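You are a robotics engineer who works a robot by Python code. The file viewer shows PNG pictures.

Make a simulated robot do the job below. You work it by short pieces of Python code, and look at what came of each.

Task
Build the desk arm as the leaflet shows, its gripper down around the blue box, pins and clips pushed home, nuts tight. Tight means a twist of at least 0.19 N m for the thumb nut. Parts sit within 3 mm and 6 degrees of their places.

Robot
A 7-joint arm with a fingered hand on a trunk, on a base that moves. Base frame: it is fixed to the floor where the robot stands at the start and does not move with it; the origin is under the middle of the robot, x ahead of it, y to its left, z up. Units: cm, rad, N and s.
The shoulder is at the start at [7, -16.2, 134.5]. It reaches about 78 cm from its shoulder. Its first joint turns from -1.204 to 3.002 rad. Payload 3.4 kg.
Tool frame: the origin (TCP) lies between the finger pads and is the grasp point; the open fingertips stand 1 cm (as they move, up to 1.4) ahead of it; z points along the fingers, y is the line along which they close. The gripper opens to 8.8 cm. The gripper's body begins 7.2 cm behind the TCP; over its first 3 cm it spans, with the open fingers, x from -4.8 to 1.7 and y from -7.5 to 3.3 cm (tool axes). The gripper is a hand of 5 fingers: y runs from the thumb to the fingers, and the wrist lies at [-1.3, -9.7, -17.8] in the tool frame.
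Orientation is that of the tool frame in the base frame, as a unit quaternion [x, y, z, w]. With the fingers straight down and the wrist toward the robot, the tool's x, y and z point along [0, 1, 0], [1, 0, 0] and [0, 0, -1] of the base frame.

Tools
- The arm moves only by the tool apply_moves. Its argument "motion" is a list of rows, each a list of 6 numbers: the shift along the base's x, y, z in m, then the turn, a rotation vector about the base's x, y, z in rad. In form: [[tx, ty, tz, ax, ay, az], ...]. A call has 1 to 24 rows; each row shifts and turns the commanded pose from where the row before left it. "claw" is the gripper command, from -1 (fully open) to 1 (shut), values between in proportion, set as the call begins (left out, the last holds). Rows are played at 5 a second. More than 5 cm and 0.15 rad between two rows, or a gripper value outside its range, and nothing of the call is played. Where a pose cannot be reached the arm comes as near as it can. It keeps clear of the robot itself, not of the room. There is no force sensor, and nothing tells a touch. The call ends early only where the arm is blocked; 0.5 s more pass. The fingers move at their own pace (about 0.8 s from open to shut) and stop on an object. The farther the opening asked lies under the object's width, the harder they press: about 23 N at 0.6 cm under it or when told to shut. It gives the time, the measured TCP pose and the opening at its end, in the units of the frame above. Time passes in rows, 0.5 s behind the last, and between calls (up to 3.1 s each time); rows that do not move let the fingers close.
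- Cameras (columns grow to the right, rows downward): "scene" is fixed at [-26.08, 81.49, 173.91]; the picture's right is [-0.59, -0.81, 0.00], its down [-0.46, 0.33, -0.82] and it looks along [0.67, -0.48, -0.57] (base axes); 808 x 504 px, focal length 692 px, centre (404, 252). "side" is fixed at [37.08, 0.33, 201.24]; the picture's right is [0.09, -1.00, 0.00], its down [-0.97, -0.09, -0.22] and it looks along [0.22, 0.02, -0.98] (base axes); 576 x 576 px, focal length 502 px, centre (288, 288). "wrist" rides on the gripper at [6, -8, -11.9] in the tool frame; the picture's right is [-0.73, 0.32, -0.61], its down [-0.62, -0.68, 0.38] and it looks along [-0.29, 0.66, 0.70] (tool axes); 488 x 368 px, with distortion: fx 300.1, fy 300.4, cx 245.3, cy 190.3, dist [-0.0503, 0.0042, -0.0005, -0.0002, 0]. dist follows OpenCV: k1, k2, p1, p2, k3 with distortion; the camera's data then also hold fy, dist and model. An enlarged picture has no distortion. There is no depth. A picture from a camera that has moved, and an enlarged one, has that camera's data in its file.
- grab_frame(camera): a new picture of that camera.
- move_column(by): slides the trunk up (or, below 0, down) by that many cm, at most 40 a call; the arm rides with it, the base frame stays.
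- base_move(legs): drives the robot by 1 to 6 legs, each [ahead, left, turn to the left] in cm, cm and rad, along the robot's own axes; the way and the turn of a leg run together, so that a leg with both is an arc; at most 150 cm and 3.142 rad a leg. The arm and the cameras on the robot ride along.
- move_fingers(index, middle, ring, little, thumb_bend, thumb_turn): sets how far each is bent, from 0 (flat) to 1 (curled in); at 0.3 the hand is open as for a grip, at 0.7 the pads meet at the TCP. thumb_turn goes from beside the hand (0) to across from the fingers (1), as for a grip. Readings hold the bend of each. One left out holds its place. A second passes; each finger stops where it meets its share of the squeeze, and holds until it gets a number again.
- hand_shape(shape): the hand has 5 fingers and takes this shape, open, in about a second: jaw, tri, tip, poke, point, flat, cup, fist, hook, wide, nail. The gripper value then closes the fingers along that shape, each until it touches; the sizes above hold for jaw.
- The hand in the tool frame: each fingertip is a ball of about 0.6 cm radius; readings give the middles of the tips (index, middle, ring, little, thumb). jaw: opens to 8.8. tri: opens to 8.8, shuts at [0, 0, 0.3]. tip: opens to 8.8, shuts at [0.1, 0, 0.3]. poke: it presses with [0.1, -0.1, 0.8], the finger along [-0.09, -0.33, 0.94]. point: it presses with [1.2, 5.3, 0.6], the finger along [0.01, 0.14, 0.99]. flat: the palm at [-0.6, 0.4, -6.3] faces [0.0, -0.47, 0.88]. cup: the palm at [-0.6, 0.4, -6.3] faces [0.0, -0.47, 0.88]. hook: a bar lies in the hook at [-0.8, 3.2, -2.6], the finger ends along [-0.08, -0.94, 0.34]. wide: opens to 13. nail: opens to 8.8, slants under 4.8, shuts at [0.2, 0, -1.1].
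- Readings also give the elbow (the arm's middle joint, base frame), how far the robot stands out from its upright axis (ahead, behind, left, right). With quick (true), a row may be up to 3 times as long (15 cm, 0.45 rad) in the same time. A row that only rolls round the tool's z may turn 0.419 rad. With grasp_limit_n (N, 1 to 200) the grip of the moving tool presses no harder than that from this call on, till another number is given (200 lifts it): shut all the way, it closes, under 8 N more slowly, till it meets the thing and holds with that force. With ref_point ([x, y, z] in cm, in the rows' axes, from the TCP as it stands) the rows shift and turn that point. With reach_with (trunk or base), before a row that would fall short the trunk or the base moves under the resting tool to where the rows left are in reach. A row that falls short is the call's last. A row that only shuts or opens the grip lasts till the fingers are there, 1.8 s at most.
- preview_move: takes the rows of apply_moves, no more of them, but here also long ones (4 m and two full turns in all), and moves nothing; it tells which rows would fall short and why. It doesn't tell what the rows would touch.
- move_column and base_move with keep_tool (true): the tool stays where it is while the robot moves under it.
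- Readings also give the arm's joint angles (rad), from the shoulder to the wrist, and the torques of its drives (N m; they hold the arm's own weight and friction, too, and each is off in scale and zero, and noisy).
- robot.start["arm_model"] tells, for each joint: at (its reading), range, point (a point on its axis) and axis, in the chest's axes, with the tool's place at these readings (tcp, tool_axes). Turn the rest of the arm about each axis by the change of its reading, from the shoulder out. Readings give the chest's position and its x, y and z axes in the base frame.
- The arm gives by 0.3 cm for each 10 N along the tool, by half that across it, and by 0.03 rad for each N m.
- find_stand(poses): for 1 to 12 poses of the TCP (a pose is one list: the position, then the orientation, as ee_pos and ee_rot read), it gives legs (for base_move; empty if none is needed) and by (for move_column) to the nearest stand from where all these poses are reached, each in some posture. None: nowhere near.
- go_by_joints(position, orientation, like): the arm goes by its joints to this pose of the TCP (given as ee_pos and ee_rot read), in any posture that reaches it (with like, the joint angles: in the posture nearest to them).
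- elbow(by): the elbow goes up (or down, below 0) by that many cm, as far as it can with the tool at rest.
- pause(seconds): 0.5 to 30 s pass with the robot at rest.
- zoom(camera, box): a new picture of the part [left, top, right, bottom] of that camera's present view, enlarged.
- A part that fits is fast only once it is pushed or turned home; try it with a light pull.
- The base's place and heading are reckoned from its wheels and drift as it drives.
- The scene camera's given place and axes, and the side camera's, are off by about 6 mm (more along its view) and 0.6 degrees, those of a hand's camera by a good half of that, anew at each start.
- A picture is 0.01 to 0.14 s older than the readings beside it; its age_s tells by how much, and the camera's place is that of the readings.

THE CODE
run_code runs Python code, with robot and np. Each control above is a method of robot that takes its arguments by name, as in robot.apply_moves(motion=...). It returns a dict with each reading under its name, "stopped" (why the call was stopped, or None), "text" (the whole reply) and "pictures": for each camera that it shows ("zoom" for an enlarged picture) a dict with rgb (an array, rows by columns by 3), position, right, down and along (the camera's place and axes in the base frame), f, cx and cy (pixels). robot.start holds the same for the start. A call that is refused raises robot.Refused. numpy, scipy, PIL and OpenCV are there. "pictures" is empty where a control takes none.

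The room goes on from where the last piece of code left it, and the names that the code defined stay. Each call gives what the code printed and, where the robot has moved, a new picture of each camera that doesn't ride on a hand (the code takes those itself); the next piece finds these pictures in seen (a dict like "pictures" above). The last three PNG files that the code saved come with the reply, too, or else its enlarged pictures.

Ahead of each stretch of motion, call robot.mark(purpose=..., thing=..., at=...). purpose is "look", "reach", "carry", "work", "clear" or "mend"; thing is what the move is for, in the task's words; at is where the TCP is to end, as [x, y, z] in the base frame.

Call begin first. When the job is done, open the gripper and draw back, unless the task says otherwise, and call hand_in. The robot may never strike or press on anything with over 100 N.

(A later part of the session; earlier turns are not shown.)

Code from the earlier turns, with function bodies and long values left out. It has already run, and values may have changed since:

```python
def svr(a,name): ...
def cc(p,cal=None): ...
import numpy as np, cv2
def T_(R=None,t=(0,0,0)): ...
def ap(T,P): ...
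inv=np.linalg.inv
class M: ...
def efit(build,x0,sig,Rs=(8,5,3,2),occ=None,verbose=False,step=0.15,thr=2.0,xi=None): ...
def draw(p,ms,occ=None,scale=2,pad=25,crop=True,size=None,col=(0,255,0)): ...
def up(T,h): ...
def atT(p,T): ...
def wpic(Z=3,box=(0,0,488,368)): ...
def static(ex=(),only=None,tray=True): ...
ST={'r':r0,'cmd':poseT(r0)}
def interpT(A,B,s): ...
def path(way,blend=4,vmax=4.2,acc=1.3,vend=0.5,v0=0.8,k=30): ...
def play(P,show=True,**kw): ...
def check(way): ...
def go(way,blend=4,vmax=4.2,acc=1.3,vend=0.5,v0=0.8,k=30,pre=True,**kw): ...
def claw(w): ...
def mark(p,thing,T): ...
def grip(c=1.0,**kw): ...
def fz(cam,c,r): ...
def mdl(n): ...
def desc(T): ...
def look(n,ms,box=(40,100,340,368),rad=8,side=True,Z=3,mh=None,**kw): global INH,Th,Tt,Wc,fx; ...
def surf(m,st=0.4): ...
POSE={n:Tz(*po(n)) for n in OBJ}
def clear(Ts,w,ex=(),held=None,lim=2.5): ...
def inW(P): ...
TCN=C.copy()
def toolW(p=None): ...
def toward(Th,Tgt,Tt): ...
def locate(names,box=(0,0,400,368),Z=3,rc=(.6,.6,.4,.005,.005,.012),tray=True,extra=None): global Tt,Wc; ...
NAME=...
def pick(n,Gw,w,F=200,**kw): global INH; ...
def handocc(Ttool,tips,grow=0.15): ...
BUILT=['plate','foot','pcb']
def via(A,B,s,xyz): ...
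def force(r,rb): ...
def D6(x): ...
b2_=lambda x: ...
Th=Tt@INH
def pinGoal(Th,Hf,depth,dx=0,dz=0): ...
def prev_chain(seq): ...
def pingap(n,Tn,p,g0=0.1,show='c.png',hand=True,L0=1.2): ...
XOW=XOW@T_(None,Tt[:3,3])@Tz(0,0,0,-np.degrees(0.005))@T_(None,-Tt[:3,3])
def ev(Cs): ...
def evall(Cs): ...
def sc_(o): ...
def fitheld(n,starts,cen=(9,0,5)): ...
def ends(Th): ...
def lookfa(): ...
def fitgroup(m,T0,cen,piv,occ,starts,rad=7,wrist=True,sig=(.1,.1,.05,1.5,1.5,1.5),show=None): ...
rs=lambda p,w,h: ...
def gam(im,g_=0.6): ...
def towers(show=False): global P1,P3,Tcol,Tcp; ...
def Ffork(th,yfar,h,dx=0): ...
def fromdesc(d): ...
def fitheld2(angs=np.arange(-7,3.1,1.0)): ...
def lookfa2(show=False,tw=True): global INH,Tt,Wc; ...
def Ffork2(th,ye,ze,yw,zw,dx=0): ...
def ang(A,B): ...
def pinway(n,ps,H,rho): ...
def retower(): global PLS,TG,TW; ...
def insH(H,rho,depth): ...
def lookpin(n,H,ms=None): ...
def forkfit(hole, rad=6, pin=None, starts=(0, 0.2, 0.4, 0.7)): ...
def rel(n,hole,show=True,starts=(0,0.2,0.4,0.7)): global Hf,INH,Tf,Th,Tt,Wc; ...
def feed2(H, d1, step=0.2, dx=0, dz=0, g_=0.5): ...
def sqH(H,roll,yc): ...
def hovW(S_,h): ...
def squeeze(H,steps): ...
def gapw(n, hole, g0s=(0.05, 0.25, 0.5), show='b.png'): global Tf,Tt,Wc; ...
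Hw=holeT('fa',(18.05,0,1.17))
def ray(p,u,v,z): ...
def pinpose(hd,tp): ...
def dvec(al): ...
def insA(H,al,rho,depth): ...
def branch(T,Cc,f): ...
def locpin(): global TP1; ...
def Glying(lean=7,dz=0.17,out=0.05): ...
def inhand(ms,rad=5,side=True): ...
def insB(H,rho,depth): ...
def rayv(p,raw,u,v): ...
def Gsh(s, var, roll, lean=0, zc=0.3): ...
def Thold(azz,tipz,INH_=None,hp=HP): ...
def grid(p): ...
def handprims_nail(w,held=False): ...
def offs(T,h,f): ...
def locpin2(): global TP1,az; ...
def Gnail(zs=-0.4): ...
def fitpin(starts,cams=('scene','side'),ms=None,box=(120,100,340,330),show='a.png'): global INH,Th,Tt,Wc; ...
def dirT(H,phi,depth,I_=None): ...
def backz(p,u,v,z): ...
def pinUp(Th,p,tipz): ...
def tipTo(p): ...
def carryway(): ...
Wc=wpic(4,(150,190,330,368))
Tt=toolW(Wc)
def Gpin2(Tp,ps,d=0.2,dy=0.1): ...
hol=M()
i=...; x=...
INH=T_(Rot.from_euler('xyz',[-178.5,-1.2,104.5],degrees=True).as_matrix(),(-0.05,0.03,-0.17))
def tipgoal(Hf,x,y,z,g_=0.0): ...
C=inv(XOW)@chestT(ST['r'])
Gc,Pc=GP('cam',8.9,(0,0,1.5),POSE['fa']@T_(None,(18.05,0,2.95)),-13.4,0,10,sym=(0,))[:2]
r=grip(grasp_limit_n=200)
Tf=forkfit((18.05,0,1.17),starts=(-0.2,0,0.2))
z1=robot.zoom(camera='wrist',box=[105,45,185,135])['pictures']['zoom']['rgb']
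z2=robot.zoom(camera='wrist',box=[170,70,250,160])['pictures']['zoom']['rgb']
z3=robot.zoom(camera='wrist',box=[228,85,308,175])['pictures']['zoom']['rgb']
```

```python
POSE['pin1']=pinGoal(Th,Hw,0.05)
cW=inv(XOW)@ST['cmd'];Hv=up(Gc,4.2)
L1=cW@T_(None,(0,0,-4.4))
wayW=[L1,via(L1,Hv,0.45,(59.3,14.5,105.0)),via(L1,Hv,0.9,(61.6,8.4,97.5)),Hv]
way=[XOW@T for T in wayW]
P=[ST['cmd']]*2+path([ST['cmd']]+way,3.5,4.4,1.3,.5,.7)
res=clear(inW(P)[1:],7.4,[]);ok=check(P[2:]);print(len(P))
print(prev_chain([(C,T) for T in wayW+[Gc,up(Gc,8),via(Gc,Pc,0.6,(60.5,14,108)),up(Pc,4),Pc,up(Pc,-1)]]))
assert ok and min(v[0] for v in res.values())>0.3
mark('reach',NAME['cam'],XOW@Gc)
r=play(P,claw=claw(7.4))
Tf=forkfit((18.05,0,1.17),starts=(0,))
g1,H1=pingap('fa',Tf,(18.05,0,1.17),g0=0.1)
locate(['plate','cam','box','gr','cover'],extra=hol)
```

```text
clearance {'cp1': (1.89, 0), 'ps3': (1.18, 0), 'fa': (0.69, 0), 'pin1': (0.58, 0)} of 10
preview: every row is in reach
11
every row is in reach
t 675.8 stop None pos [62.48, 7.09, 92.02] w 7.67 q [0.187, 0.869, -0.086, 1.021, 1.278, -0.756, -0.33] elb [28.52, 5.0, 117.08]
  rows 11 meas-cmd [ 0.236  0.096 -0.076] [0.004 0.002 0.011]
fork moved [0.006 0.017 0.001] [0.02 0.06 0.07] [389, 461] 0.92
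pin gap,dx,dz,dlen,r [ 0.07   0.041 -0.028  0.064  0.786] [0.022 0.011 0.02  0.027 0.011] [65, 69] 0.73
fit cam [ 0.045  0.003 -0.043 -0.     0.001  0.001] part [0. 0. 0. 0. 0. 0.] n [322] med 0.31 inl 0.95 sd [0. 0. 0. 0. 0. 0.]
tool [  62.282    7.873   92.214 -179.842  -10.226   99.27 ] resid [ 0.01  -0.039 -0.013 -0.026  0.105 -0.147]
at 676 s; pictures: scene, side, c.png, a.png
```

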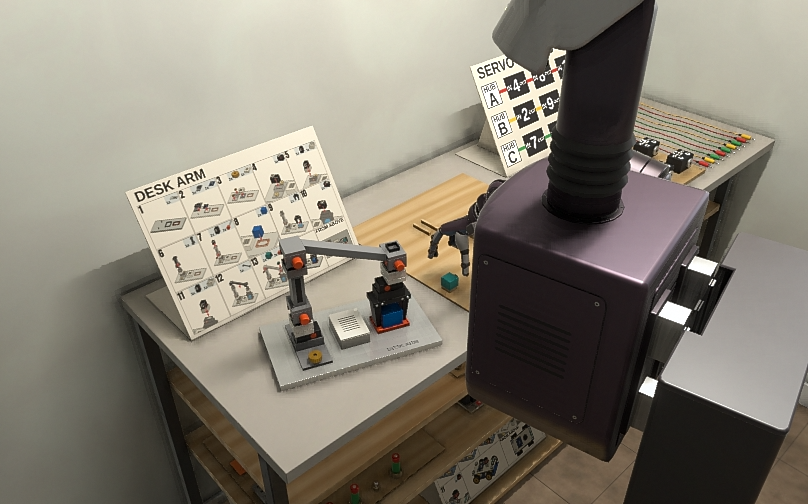

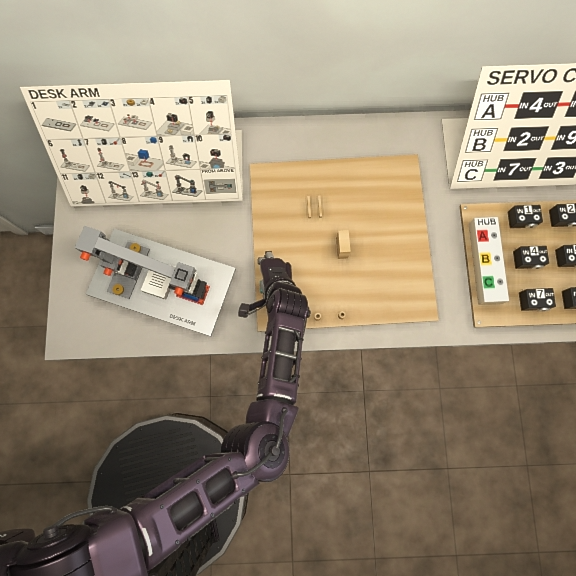

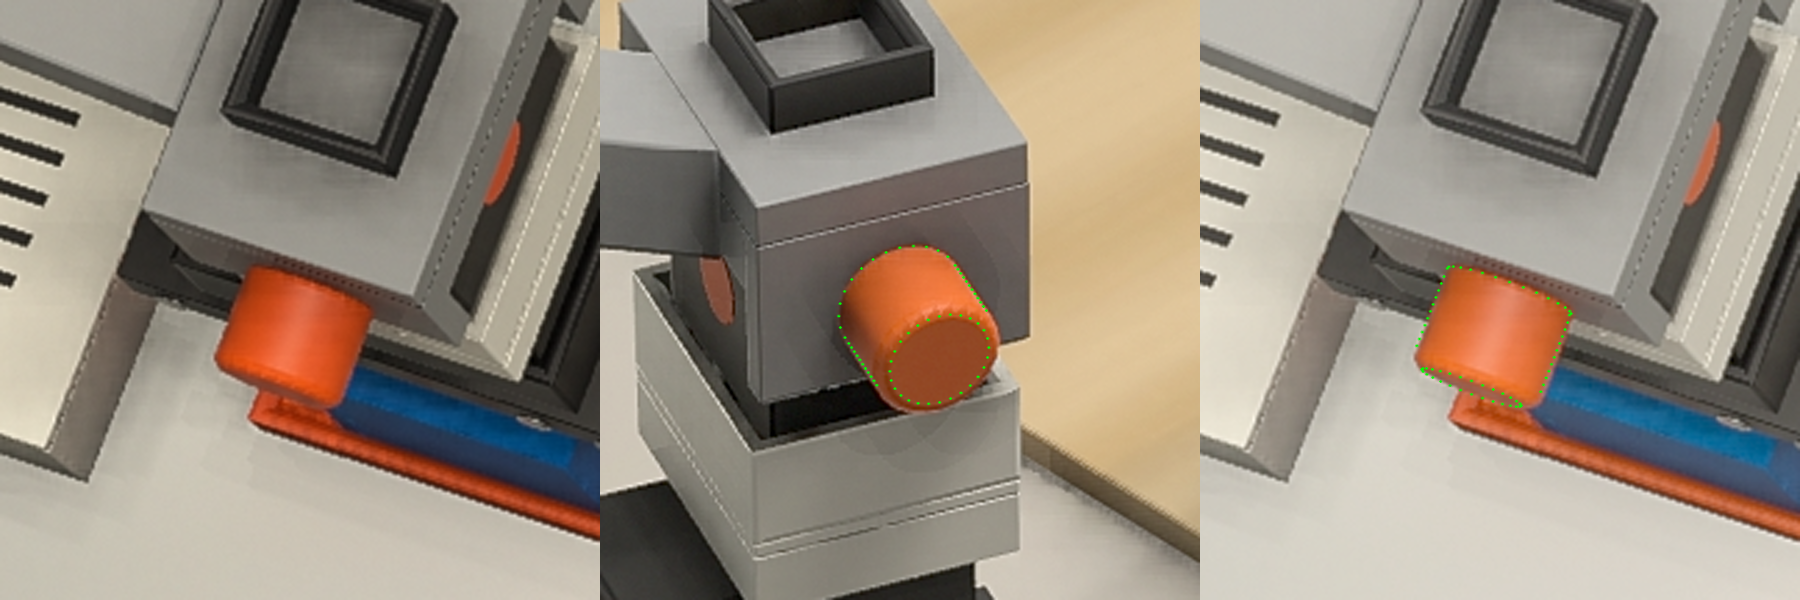

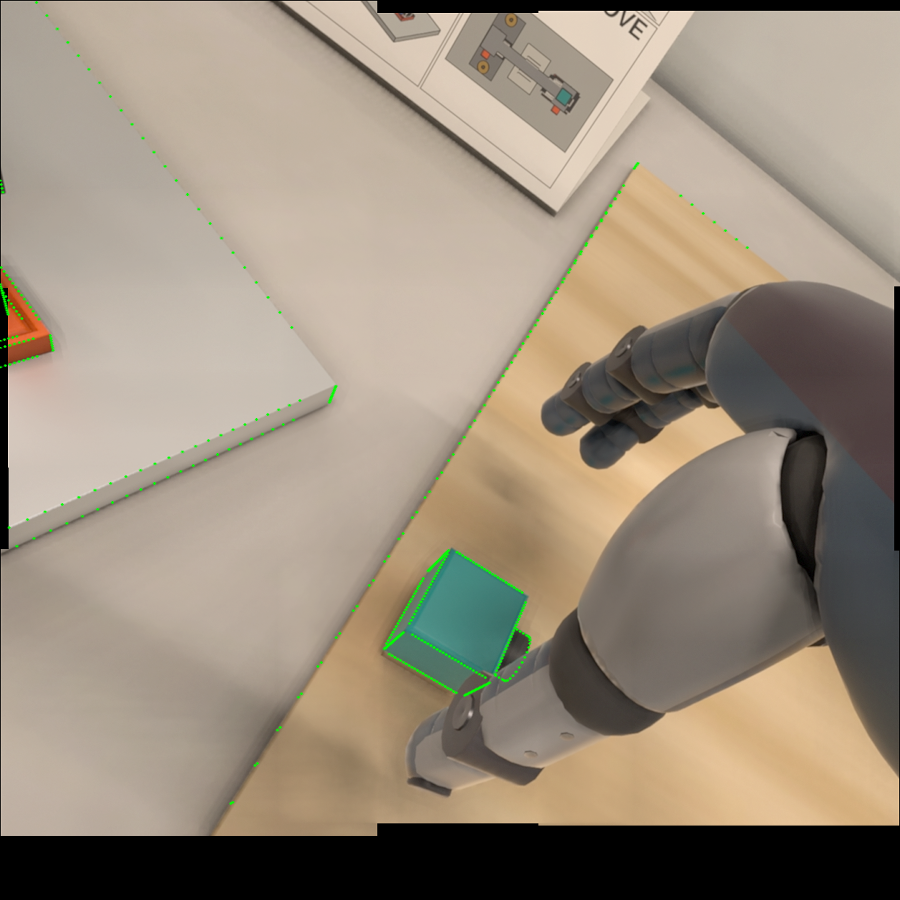

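```python
if 'pin1' not in BUILT: BUILT.append('pin1')
POSE['pin1']=pinGoal(Th,H1,0.06);PLS=static(only=BUILT,tray=False)
Sf=surf(mdl('cam'),0.3);print(Sf.min(0).round(2),Sf.max(0).round(2))
clear([Gc,up(Gc,1.5)],4.2,[])
r=pick('cam',Gc,4.2,F=16)
ms=static(only=['plate','box','gr','cover'])
look('cam',ms,box=(0,0,400,368),rad=6,rc=(.3,.3,.3,.004,.004,.008),rh=(.15,.15,.1,.03,.03,.03))
```

```text
[-1.3  -1.29  0.  ] [1.99 1.29 2.09]
clearance {'cam': (0.67, 0)} of 2
preview: every row is in reach
t 677.1 stop None pos [62.09, 7.09, 87.7] w 3.89 q [0.237, 0.778, -0.084, 0.84, 1.326, -0.688, -0.518] elb [29.56, 6.88, 115.75]
  rows 4 meas-cmd [ 0.16   0.143 -0.225] [ 0.005 -0.003  0.01 ]
t 678.6 stop None pos [62.12, 7.09, 87.7] w 2.11 q [0.237, 0.778, -0.084, 0.84, 1.325, -0.688, -0.517] elb [29.56, 6.88, 115.75]
  tips [[0.68, 1.78, 0.4], [-0.77, 1.7, 0.29], [-2.14, -0.65, -5.03], [-2.96, -0.69, -5.49], [0.03, -1.62, 0.22]]
fit cam [ 0.026 -0.017  0.013 -0.001  0.001  0.002] part [-0.049  0.011  0.063 -0.005 -0.002 -0.003] n [163, 81, 97, 23] med 0.34 inl 0.90 sd [0.028 0.013 0.034 0.007 0.01  0.006]
in hand [  -0.306    0.056    1.273  179.585    9.584 -179.723] was [  -0.26     0.       1.477 -179.993   10.    -179.959]
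tool-XOW residual [-0.018 -0.012 -0.017]
at 679 s; pictures: scene, side, a.png
```

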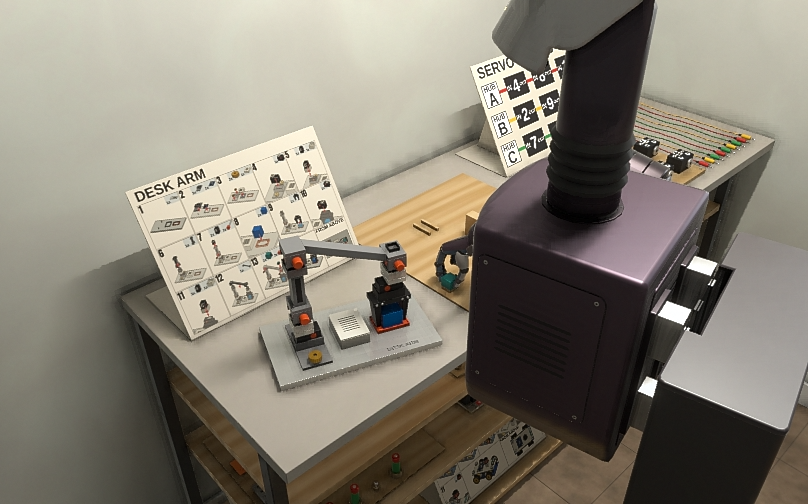

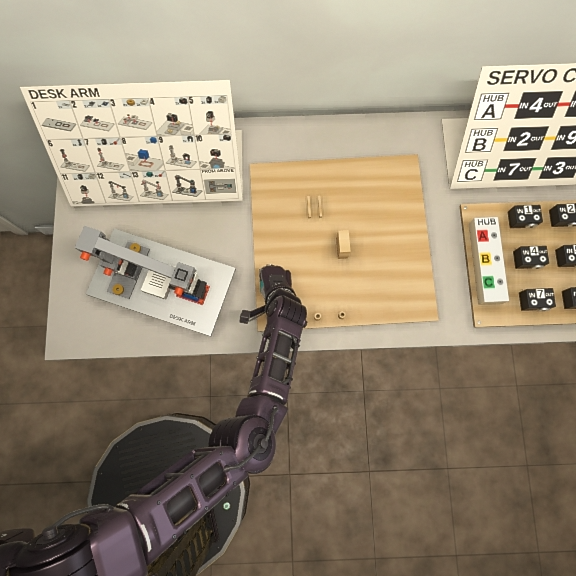

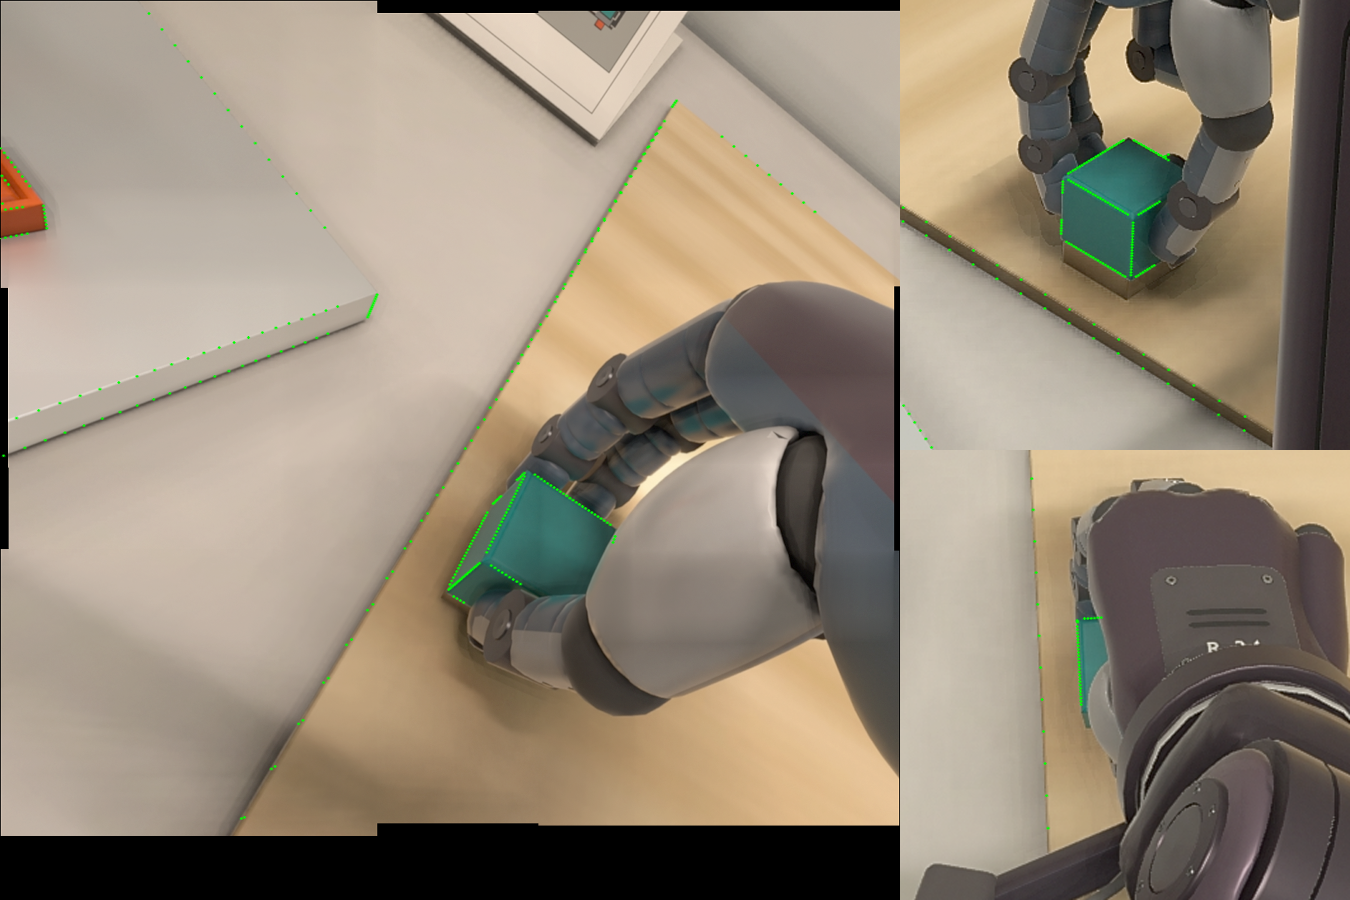

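```python
TCAM=POSE['fa']@T_(None,(18.05,0,3.75))
cW=inv(XOW)@ST['cmd'];Hv=up(TCAM@inv(INH),2.3)
Hv=up(Hv,0.15)
wayW=[up(cW,5),via(cW,Hv,0.55,(61.0,11.5,106.0)),via(cW,Hv,0.95,(59.6,22.0,110.8)),Hv]
way=[XOW@T for T in wayW]
P=path([ST['cmd']]+way,4,4.4,1.3,.45,.7)
hm=M().add(mdl('cam')).solid(1.5,1.5,-0.8,0).moved(INH)
res=clear(inW(P),2.2,['cam'],held=hm,lim=3);ok=check(P);print(len(P))
assert ok and min(v[0] for v in res.values())>0.8
mark('carry',NAME['cam'],XOW@TCAM@inv(INH))
r=play(P);print(r['fingertips'])
look('cam',PLS,box=(0,0,400,368),rad=6,rc=(.3,.3,.3,.004,.004,.008),rh=(.15,.15,.1,.03,.03,.03))
print('rel target',desc(inv(TCAM)@Th).round(3))
svr(gam(cv2.resize(fz('scene',ap(TCAM,(0,0,1.2)),3.5)['rgb'],(800,800),interpolation=cv2.INTER_CUBIC)),'b.png')
```

```text
clearance {'fa': (1.74, 10)} of 11
preview: every row is in reach
11
t 681.5 stop None pos [59.79, 23.01, 107.91] w 2.0 q [0.36, 1.059, -0.429, 1.986, 0.581, -1.328, 1.223] elb [31.15, 2.21, 122.35]
  rows 11 meas-cmd [ 0.023 -0.012 -0.163] [0.006 0.001 0.007]
[[0.72, 1.6, 0.36], [-0.77, 1.7, 0.29], [-2.16, -0.4, -5.38], [-2.96, -0.51, -5.9], [0.03, -1.62, 0.22]]
fit cam [-0.013  0.009  0.014 -0.     0.    -0.   ] part [ 0.05  -0.036 -0.049 -0.01  -0.006  0.003] n [1859, 80, 91, 0] med 0.32 inl 0.85 sd [0.037 0.023 0.038 0.006 0.012 0.005]
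in hand [  -0.334    0.024    1.317  178.905   10.138 -179.814] was [  -0.306    0.056    1.273  179.585    9.584 -179.723]
tool-XOW residual [ 0.015 -0.035  0.102]
rel target [ 0.034  0.037  2.41  -0.56  -0.318  0.251]
at 681 s; pictures: scene, side, a.png, b.png
```

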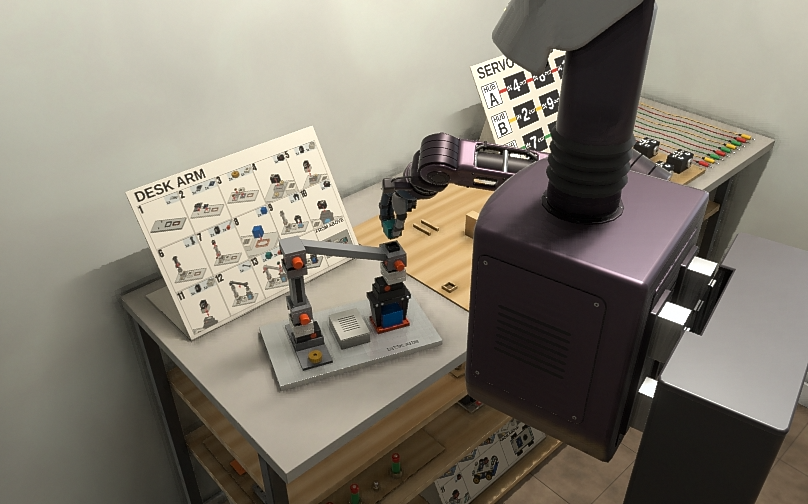

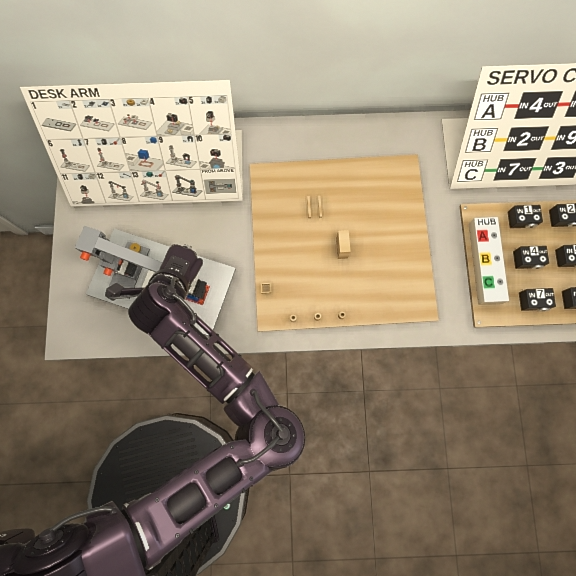

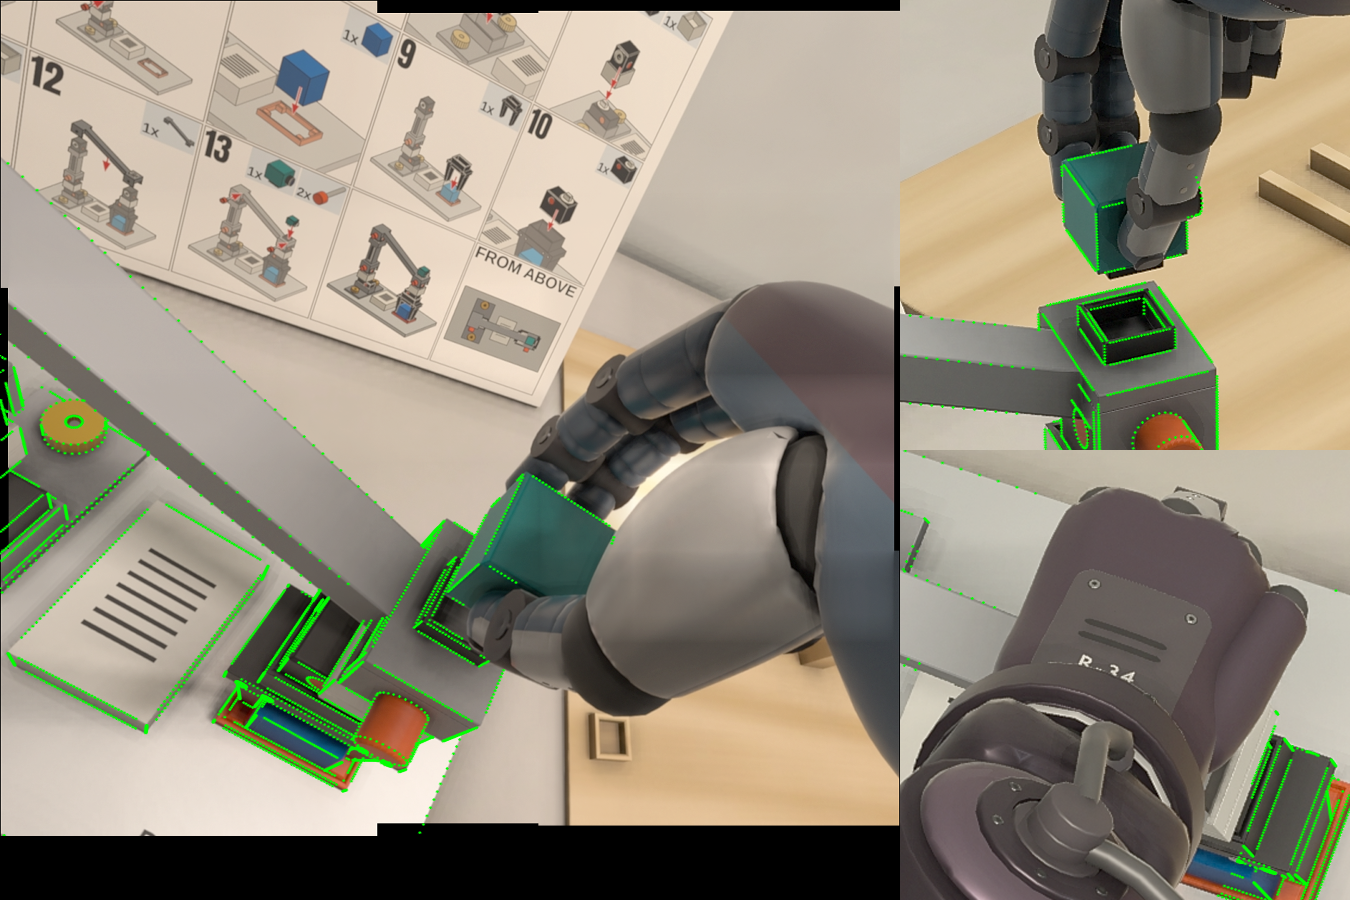

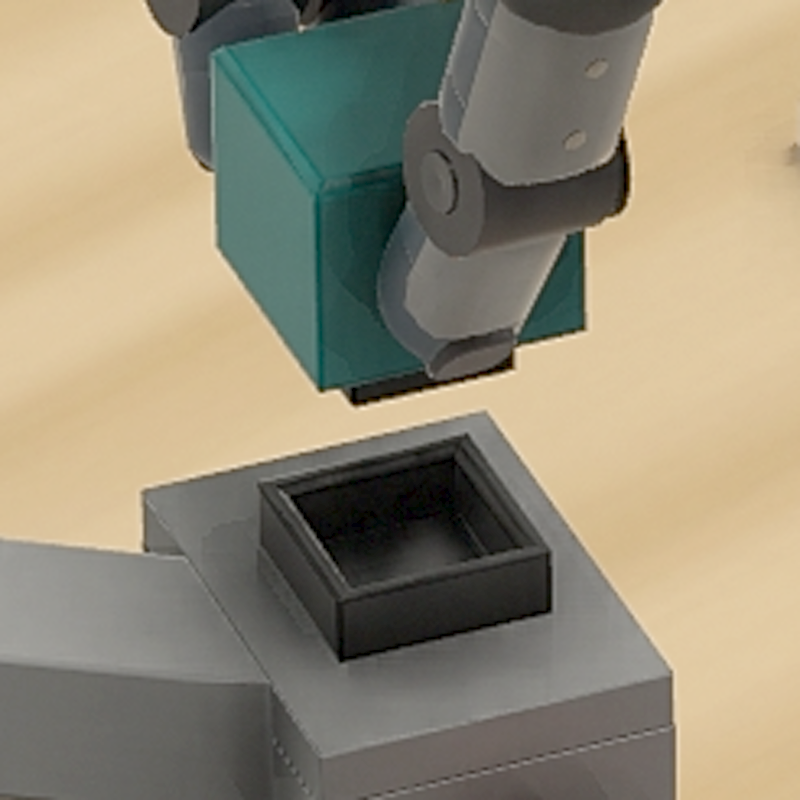

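```python
pz=cc(fz('scene',ap(TCAM,(0,0,1.9)),2.5))
def proj_(p,X):
    v=X-np.array(p['position']);return np.array([p['cx']+p['f']*(v@p['right'])/(v@p['along']),p['cy']+p['f']*(v@p['down'])/(v@p['along'])])
occ_=M().add(mdl('cam'),Th).add(handocc(Tt,ST['r']['fingertips'],0.1))
x,i=efit(lambda x:[(pz,M().solid(2*x[0],2*x[0],-x[1],0,cx=x[2]).moved(Th),occ_)],[0.77,0.78,0],[.1,.15,.05],Rs=(6,4,2),step=0.05);print(x.round(3),i['n'],i['inl'],i['sd'].round(3))
svr(gam(draw(pz,M().solid(2*x[0],2*x[0],-x[1],0,cx=x[2]).moved(Th).add(mdl('fa').moved(POSE['fa'])),occ=occ_,crop=False,size=800)),'b.png')
PEG=x
```

```text
Traceback (most recent call last):
  File "code302", line 5, in <module>
    x,i=efit(lambda x:[(pz,M().solid(2*x[0],2*x[0],-x[1],0,cx=x[2]).moved(Th),occ_)],[0.77,0.78,0],[.1,.15,.05],Rs=(6,4,2),step=0.05);print(x.round(3),i['n'],i['inl'],i['sd'].round(3))
        ~~~~^^^^^^^^^^^^^^^^^^^^^^^^^^^^^^^^^^^^^^^^^^^^^^^^^^^^^^^^^^^^^^^^^^^^^^^^^^^^^^^^^^^^^^^^^^^^^^^^^^^^^^^^^^^^^^^^^^^^^^^^^
ValueError: need at least one array to concatenate
at 681 s; pictures: 4067_zoom.png
```

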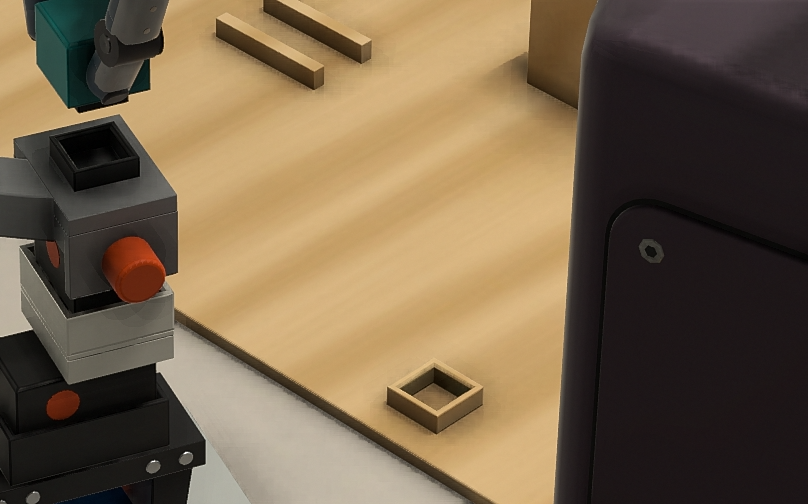

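```python
im=cv2.resize(pz['rgb'],None,fx=6,fy=6,interpolation=cv2.INTER_CUBIC).copy();print(pz['rgb'].shape)
for a_,L_,col in ((0.78,0.8,(255,0,0)),):
    for sx in (-1,1):
        u=(proj_(pz,ap(Th,(sx*a_,-a_,-L_)))+0.0)*6;cv2.circle(im,(int(u[0]),int(u[1])),3,col,-1)
        u=(proj_(pz,ap(Th,(sx*1.3,-1.29,0)))+0.0)*6;cv2.circle(im,(int(u[0]),int(u[1])),3,(255,255,0),-1)
for sx in (-1,1):
    for sy in (-1,1):
        u=proj_(pz,ap(TCAM,(sx*0.82,sy*0.82,-0.15)))*6;cv2.circle(im,(int(u[0]),int(u[1])),3,(0,255,0),-1)
svr(gam(im),'b.png')
```

```text
(174, 174, 3)
at 681 s; pictures: b.png
```

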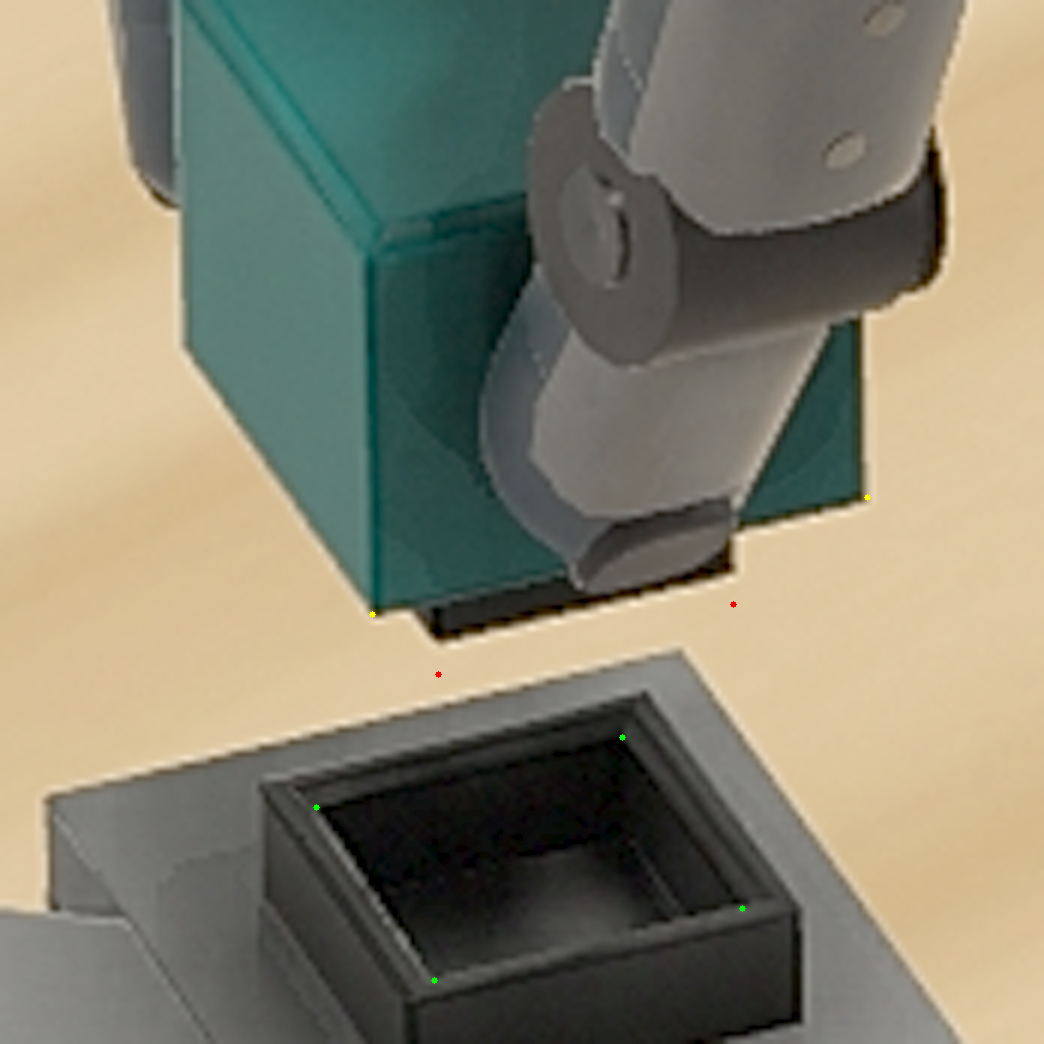

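```python
TCAM=POSE['fa']@T_(None,(18.05,0,3.68))
N=toward(Th,up(TCAM,0.82),Tt)
r=go([N],blend=1,vmax=0.7,vend=0.25,v0=0.4);RB=r
look('cam',PLS,box=(0,0,400,368),rad=5,rc=(.3,.3,.3,.004,.004,.008),rh=(.08,.08,.08,.02,.02,.02))
print('rel target',desc(inv(TCAM)@Th).round(3),'peg',ap(inv(TCAM)@Th,(0,0,-0.6)).round(3))
svr(gam(cv2.resize(fz('scene',ap(TCAM,(0,0,0.6)),2.5)['rgb'],(800,800),interpolation=cv2.INTER_CUBIC)),'b.png')
```

```text
preview: every row is in reach
t 682.5 stop None pos [59.85, 23.06, 106.34] w 2.0 q [0.37, 1.082, -0.511, 1.969, 0.55, -1.258, 1.281] elb [31.03, 2.32, 122.59]
  rows 3 meas-cmd [ 0.121  0.004 -0.073] [ 0.007 -0.001  0.013]
fit cam [-0.001 -0.01  -0.046  0.001 -0.    -0.   ] part [-0.023  0.028  0.073 -0.01  -0.019  0.007] n [1797, 82, 96, 0] med 0.33 inl 0.86 sd [0.034 0.02  0.036 0.006 0.013 0.005]
in hand [  -0.307   -0.021    1.261  179.9     10.088 -179.86 ] was [  -0.334    0.024    1.317  178.905   10.138 -179.814]
tool-XOW residual [-0.063  0.041  0.021]
rel target [-0.113 -0.009  0.876  1.016  0.06   0.345] peg [-0.114  0.001  0.276]
at 682 s; pictures: scene, side, a.png, b.png
```

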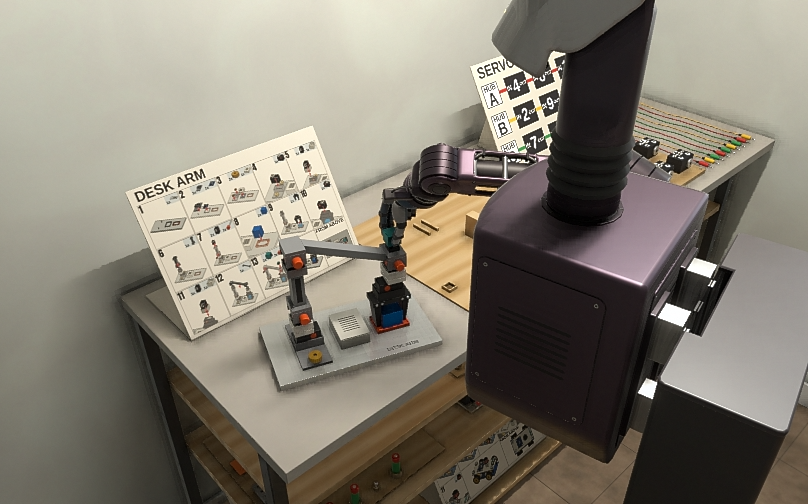

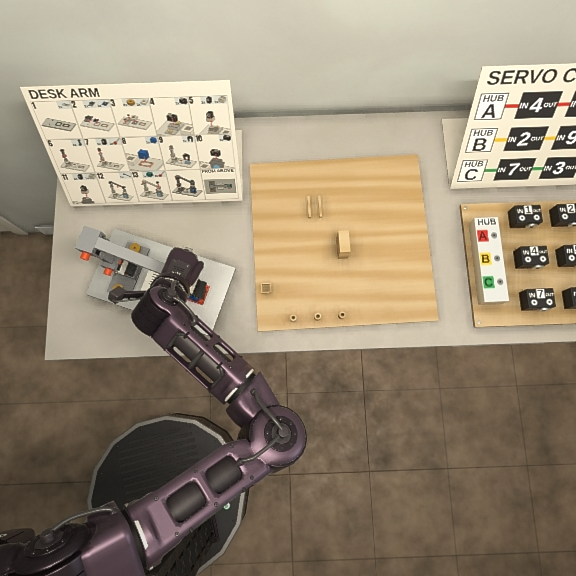

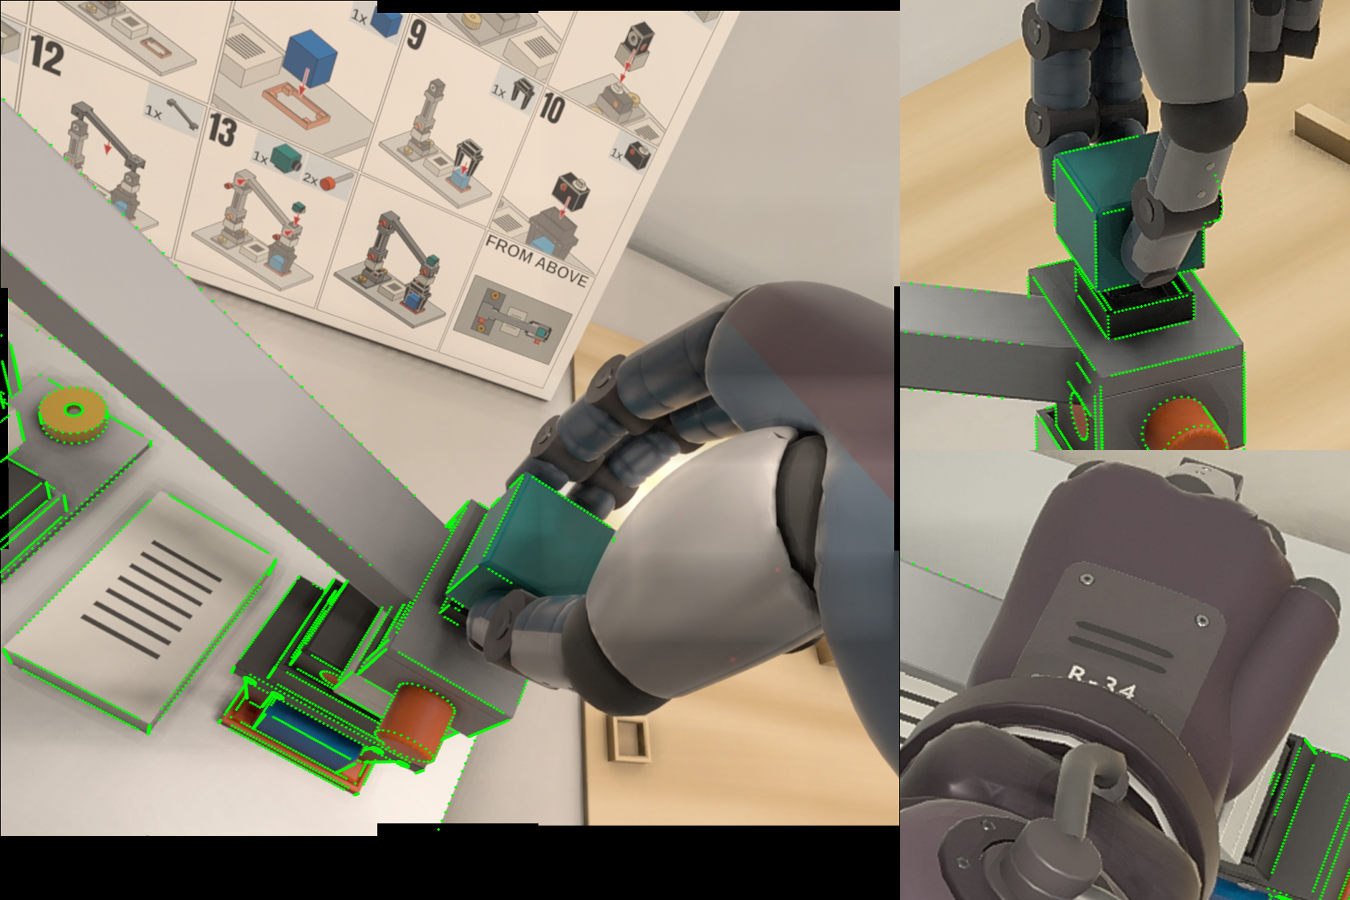

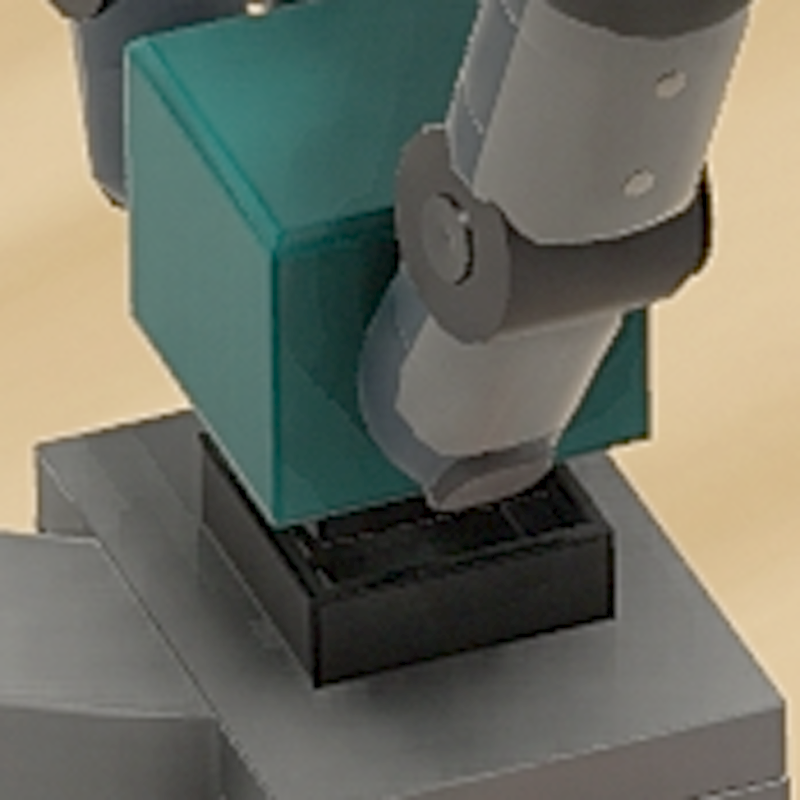

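```python
def camgoal(h,g_=0.5,dx=0,dy=0):
    G_=TCAM@T_(None,(dx,dy,h));return toward(Th,T_(interpT(Th,G_,g_)[:3,:3],G_[:3,3]),Tt)
r=play([camgoal(0.80),camgoal(0.68),camgoal(0.52),camgoal(0.36)]);force(r,RB);print(r['fingertips'])
look('cam',PLS,box=(0,0,400,368),rad=5,rc=(.3,.3,.3,.004,.004,.008),rh=(.08,.08,.08,.02,.02,.02))
print('rel target',desc(inv(TCAM)@Th).round(3),'peg',ap(inv(TCAM)@Th,(0,0,-0.6)).round(3))
Tf=forkfit((18.05,0,1.17),starts=(0,))
svr(gam(cv2.resize(fz('scene',ap(TCAM,(0,0,0.6)),2.5)['rgb'],(800,800),interpolation=cv2.INTER_CUBIC)),'b.png')
```

```text
t 683.4 stop None pos [59.97, 22.92, 105.95] w 1.99 q [0.365, 1.08, -0.51, 1.955, 0.553, -1.25, 1.283] elb [31.08, 2.19, 122.31]
  rows 4 meas-cmd [ 0.248 -0.022  0.053] [ 0.008 -0.004  0.006]
force on things (N) [-0.3 -1.2 -3.7] moment [ 0.09 -0.05 -0.07]
[[0.64, 1.62, 0.28], [-0.77, 1.7, 0.29], [-2.15, -0.46, -5.5], [-3.09, -0.41, -6.09], [-0.04, -1.68, 0.22]]
fit cam [ 0.003  0.005  0.021 -0.001  0.     0.001] part [ 0.061 -0.032 -0.055 -0.009 -0.019  0.006] n [1759, 84, 95, 0] med 0.37 inl 0.83 sd [0.038 0.022 0.039 0.007 0.016 0.005]
in hand [ -0.332  -0.014   1.212 179.624  10.957 178.97 ] was [  -0.307   -0.021    1.261  179.9     10.088 -179.86 ]
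tool-XOW residual [-0.107  0.097  0.097]
rel target [-0.003  0.017  0.614  0.732 -0.62   0.941] peg [0.003 0.024 0.014]
fork moved [0.021 0.064 0.015] [-0.2  -0.03  0.07] [308, 6] 0.86
at 683 s; pictures: scene, side, a.png, b.png
```

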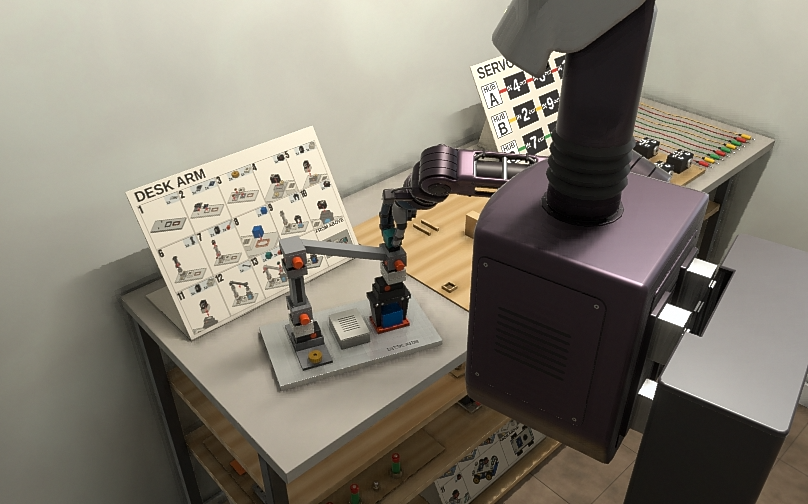

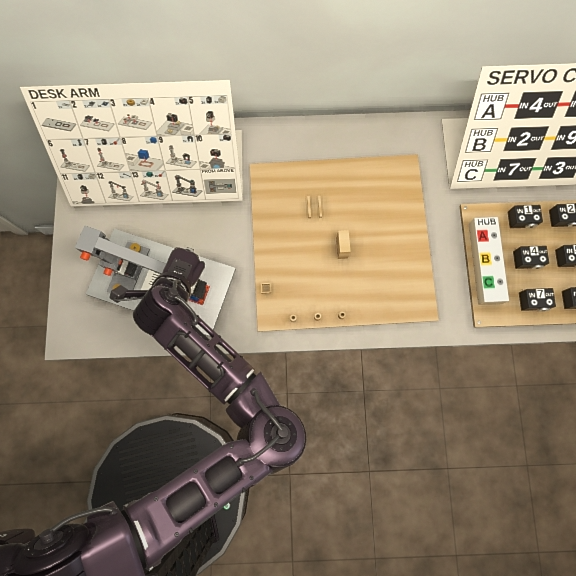

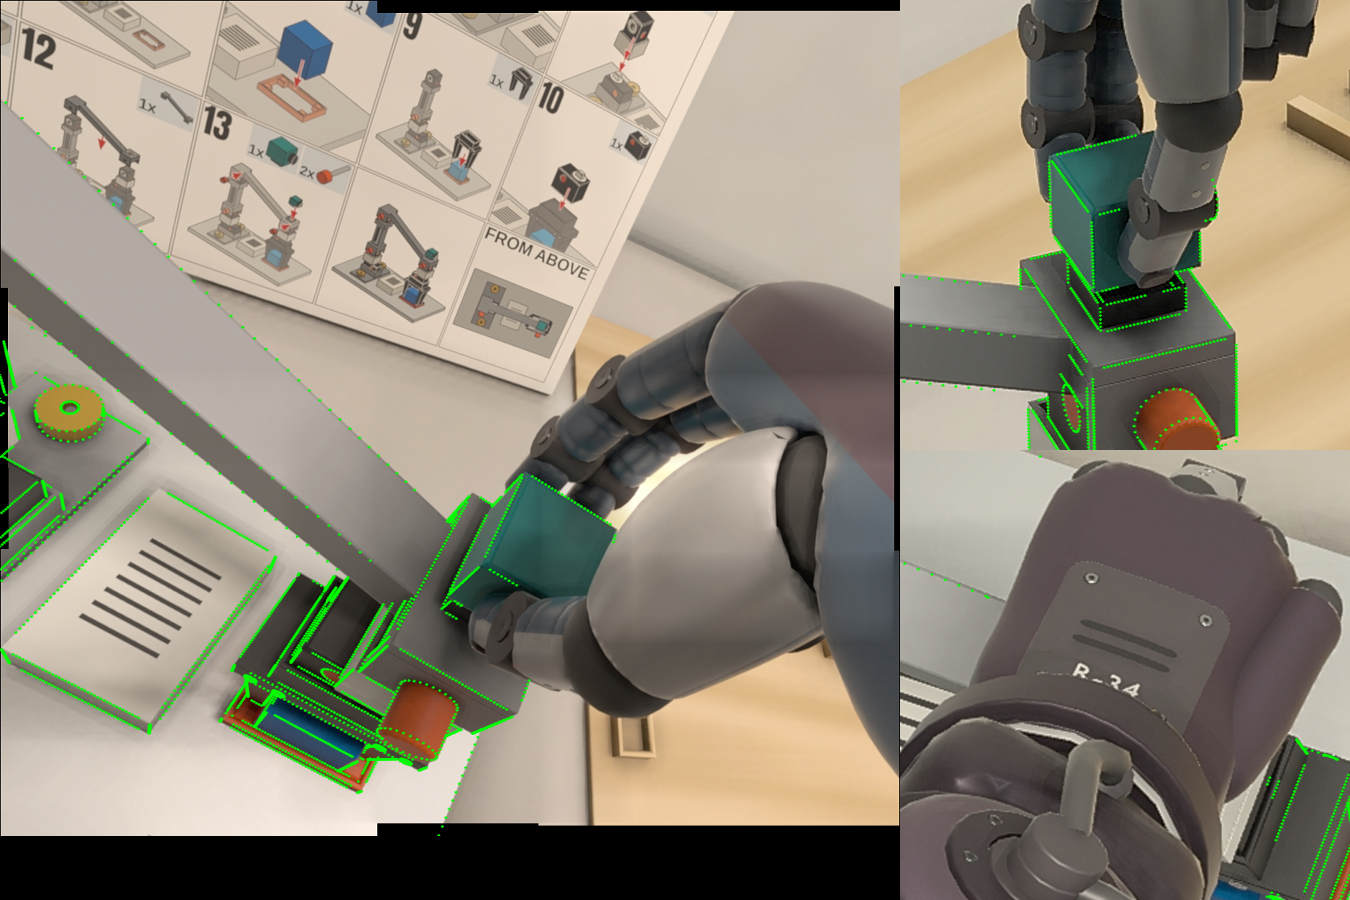

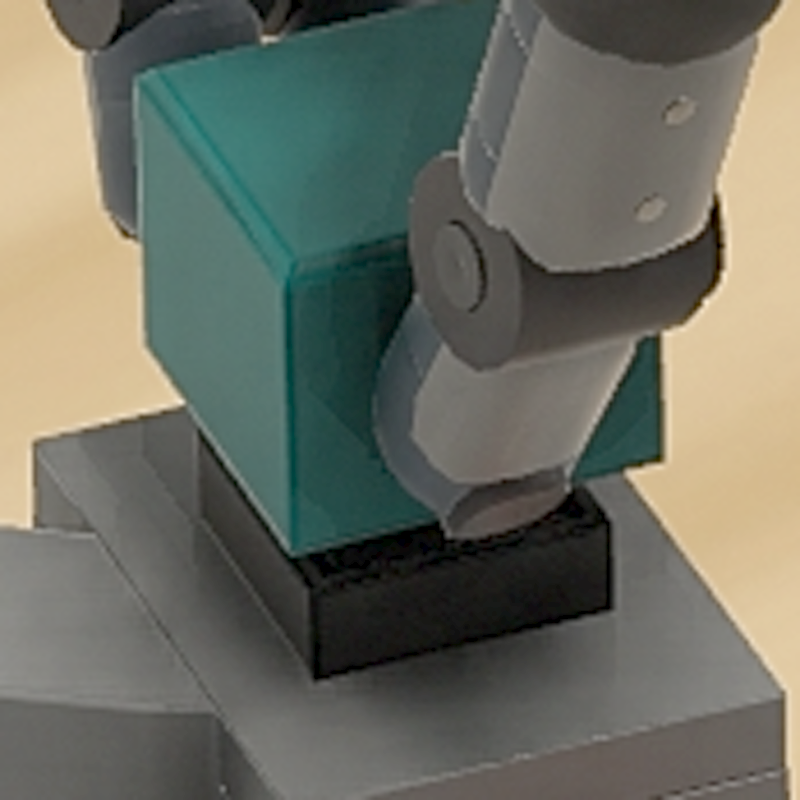

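```python
def camrel(show=True,h0=None):
    global Wc,Tt,Th,INH,Tf,TCf
    Wc=wpic(4,(20,100,330,368));T0=toolW(Wc);ps=cc(fz('scene',ap(TCAM,(0,0,0)),5));st=static(only=['plate','cover','foot','nut0','nut1','box'],tray=False)
    hoT=handocc(np.eye(4),ST['r']['fingertips'],0.12);mf=mdl('fa');mc=mdl('cam');B=POSE['fa']@T_(None,(18.05,0,3.68));C0=T0@INH
    pn=mdl('pin1').moved(inv(POSE['fa'])@POSE['pin1'])
    def poses(x):
        Tt_=T0@D6(x[:6]);F_=B@D6(x[6:12]);Cm=C0@D6(x[12:18]);return Tt_,F_,Cm
    def bld(x):
        Tt_,F_,Cm=poses(x);Ff=F_@T_(None,(-18.05,0,-3.68));m=M().add(mf,Ff).add(pn,Ff).add(mc,Cm);ho=hoT.moved(Tt_)
        return [(atT(Wc,Tt_@TCN),M().add(m).add(st),M().add(ho).add(static(only=['gr','hsB','cp1','ps3'],tray=False))),(ps,m,ho)]
    x,i=efit(bld,np.zeros(18),[.2,.2,.2,.3,.3,.4, .1,.15,.02,.6,.15,.4, .12,.12,.12,1.5,1.5,1.5],Rs=(6,4,3,2))
    Tt,TCf,Th=poses(x);INH=inv(Tt)@Th;Tf=TCf@T_(None,(-18.05,0,-3.68))
    print(i['n'],round(i['inl'],2),'fork moved',x[6:12].round(3),'sd',i['sd'][[6,7,12,13,14]].round(3));print('cam rel fork',desc(inv(TCf)@Th).round(3),'peg',ap(inv(TCf)@Th,(0,0,-0.6)).round(3),'in hand',desc(INH).round(2))
    if show: svr(np.hstack([cv2.resize(draw(q,m,occ=o,crop=False,size=800),(800,800)) for q,m,o in bld(x)]),'a.png')
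camrel()
z=robot.zoom(camera='wrist',box=[185,235,245,295])['pictures']['zoom']['rgb'];svr(gam(gam(cv2.resize(z,(800,800),interpolation=cv2.INTER_CUBIC))),'b.png')
svr(gam(gam(cv2.resize(fz('scene',ap(TCAM,(0,0,0.2)),1.8)['rgb'],(800,800),interpolation=cv2.INTER_CUBIC))),'c.png')
```

```text
[963, 440] 0.83 fork moved [ 0.023  0.084  0.009 -0.188 -0.04   0.142] sd [0.009 0.019 0.014 0.038 0.034]
cam rel fork [ 0.02   0.078  0.51   1.538 -0.385  0.902] peg [ 0.024  0.094 -0.089] in hand [  -0.36    0.05    1.28 -179.52   10.87  178.99]
at 683 s; pictures: a.png, b.png, c.png
```

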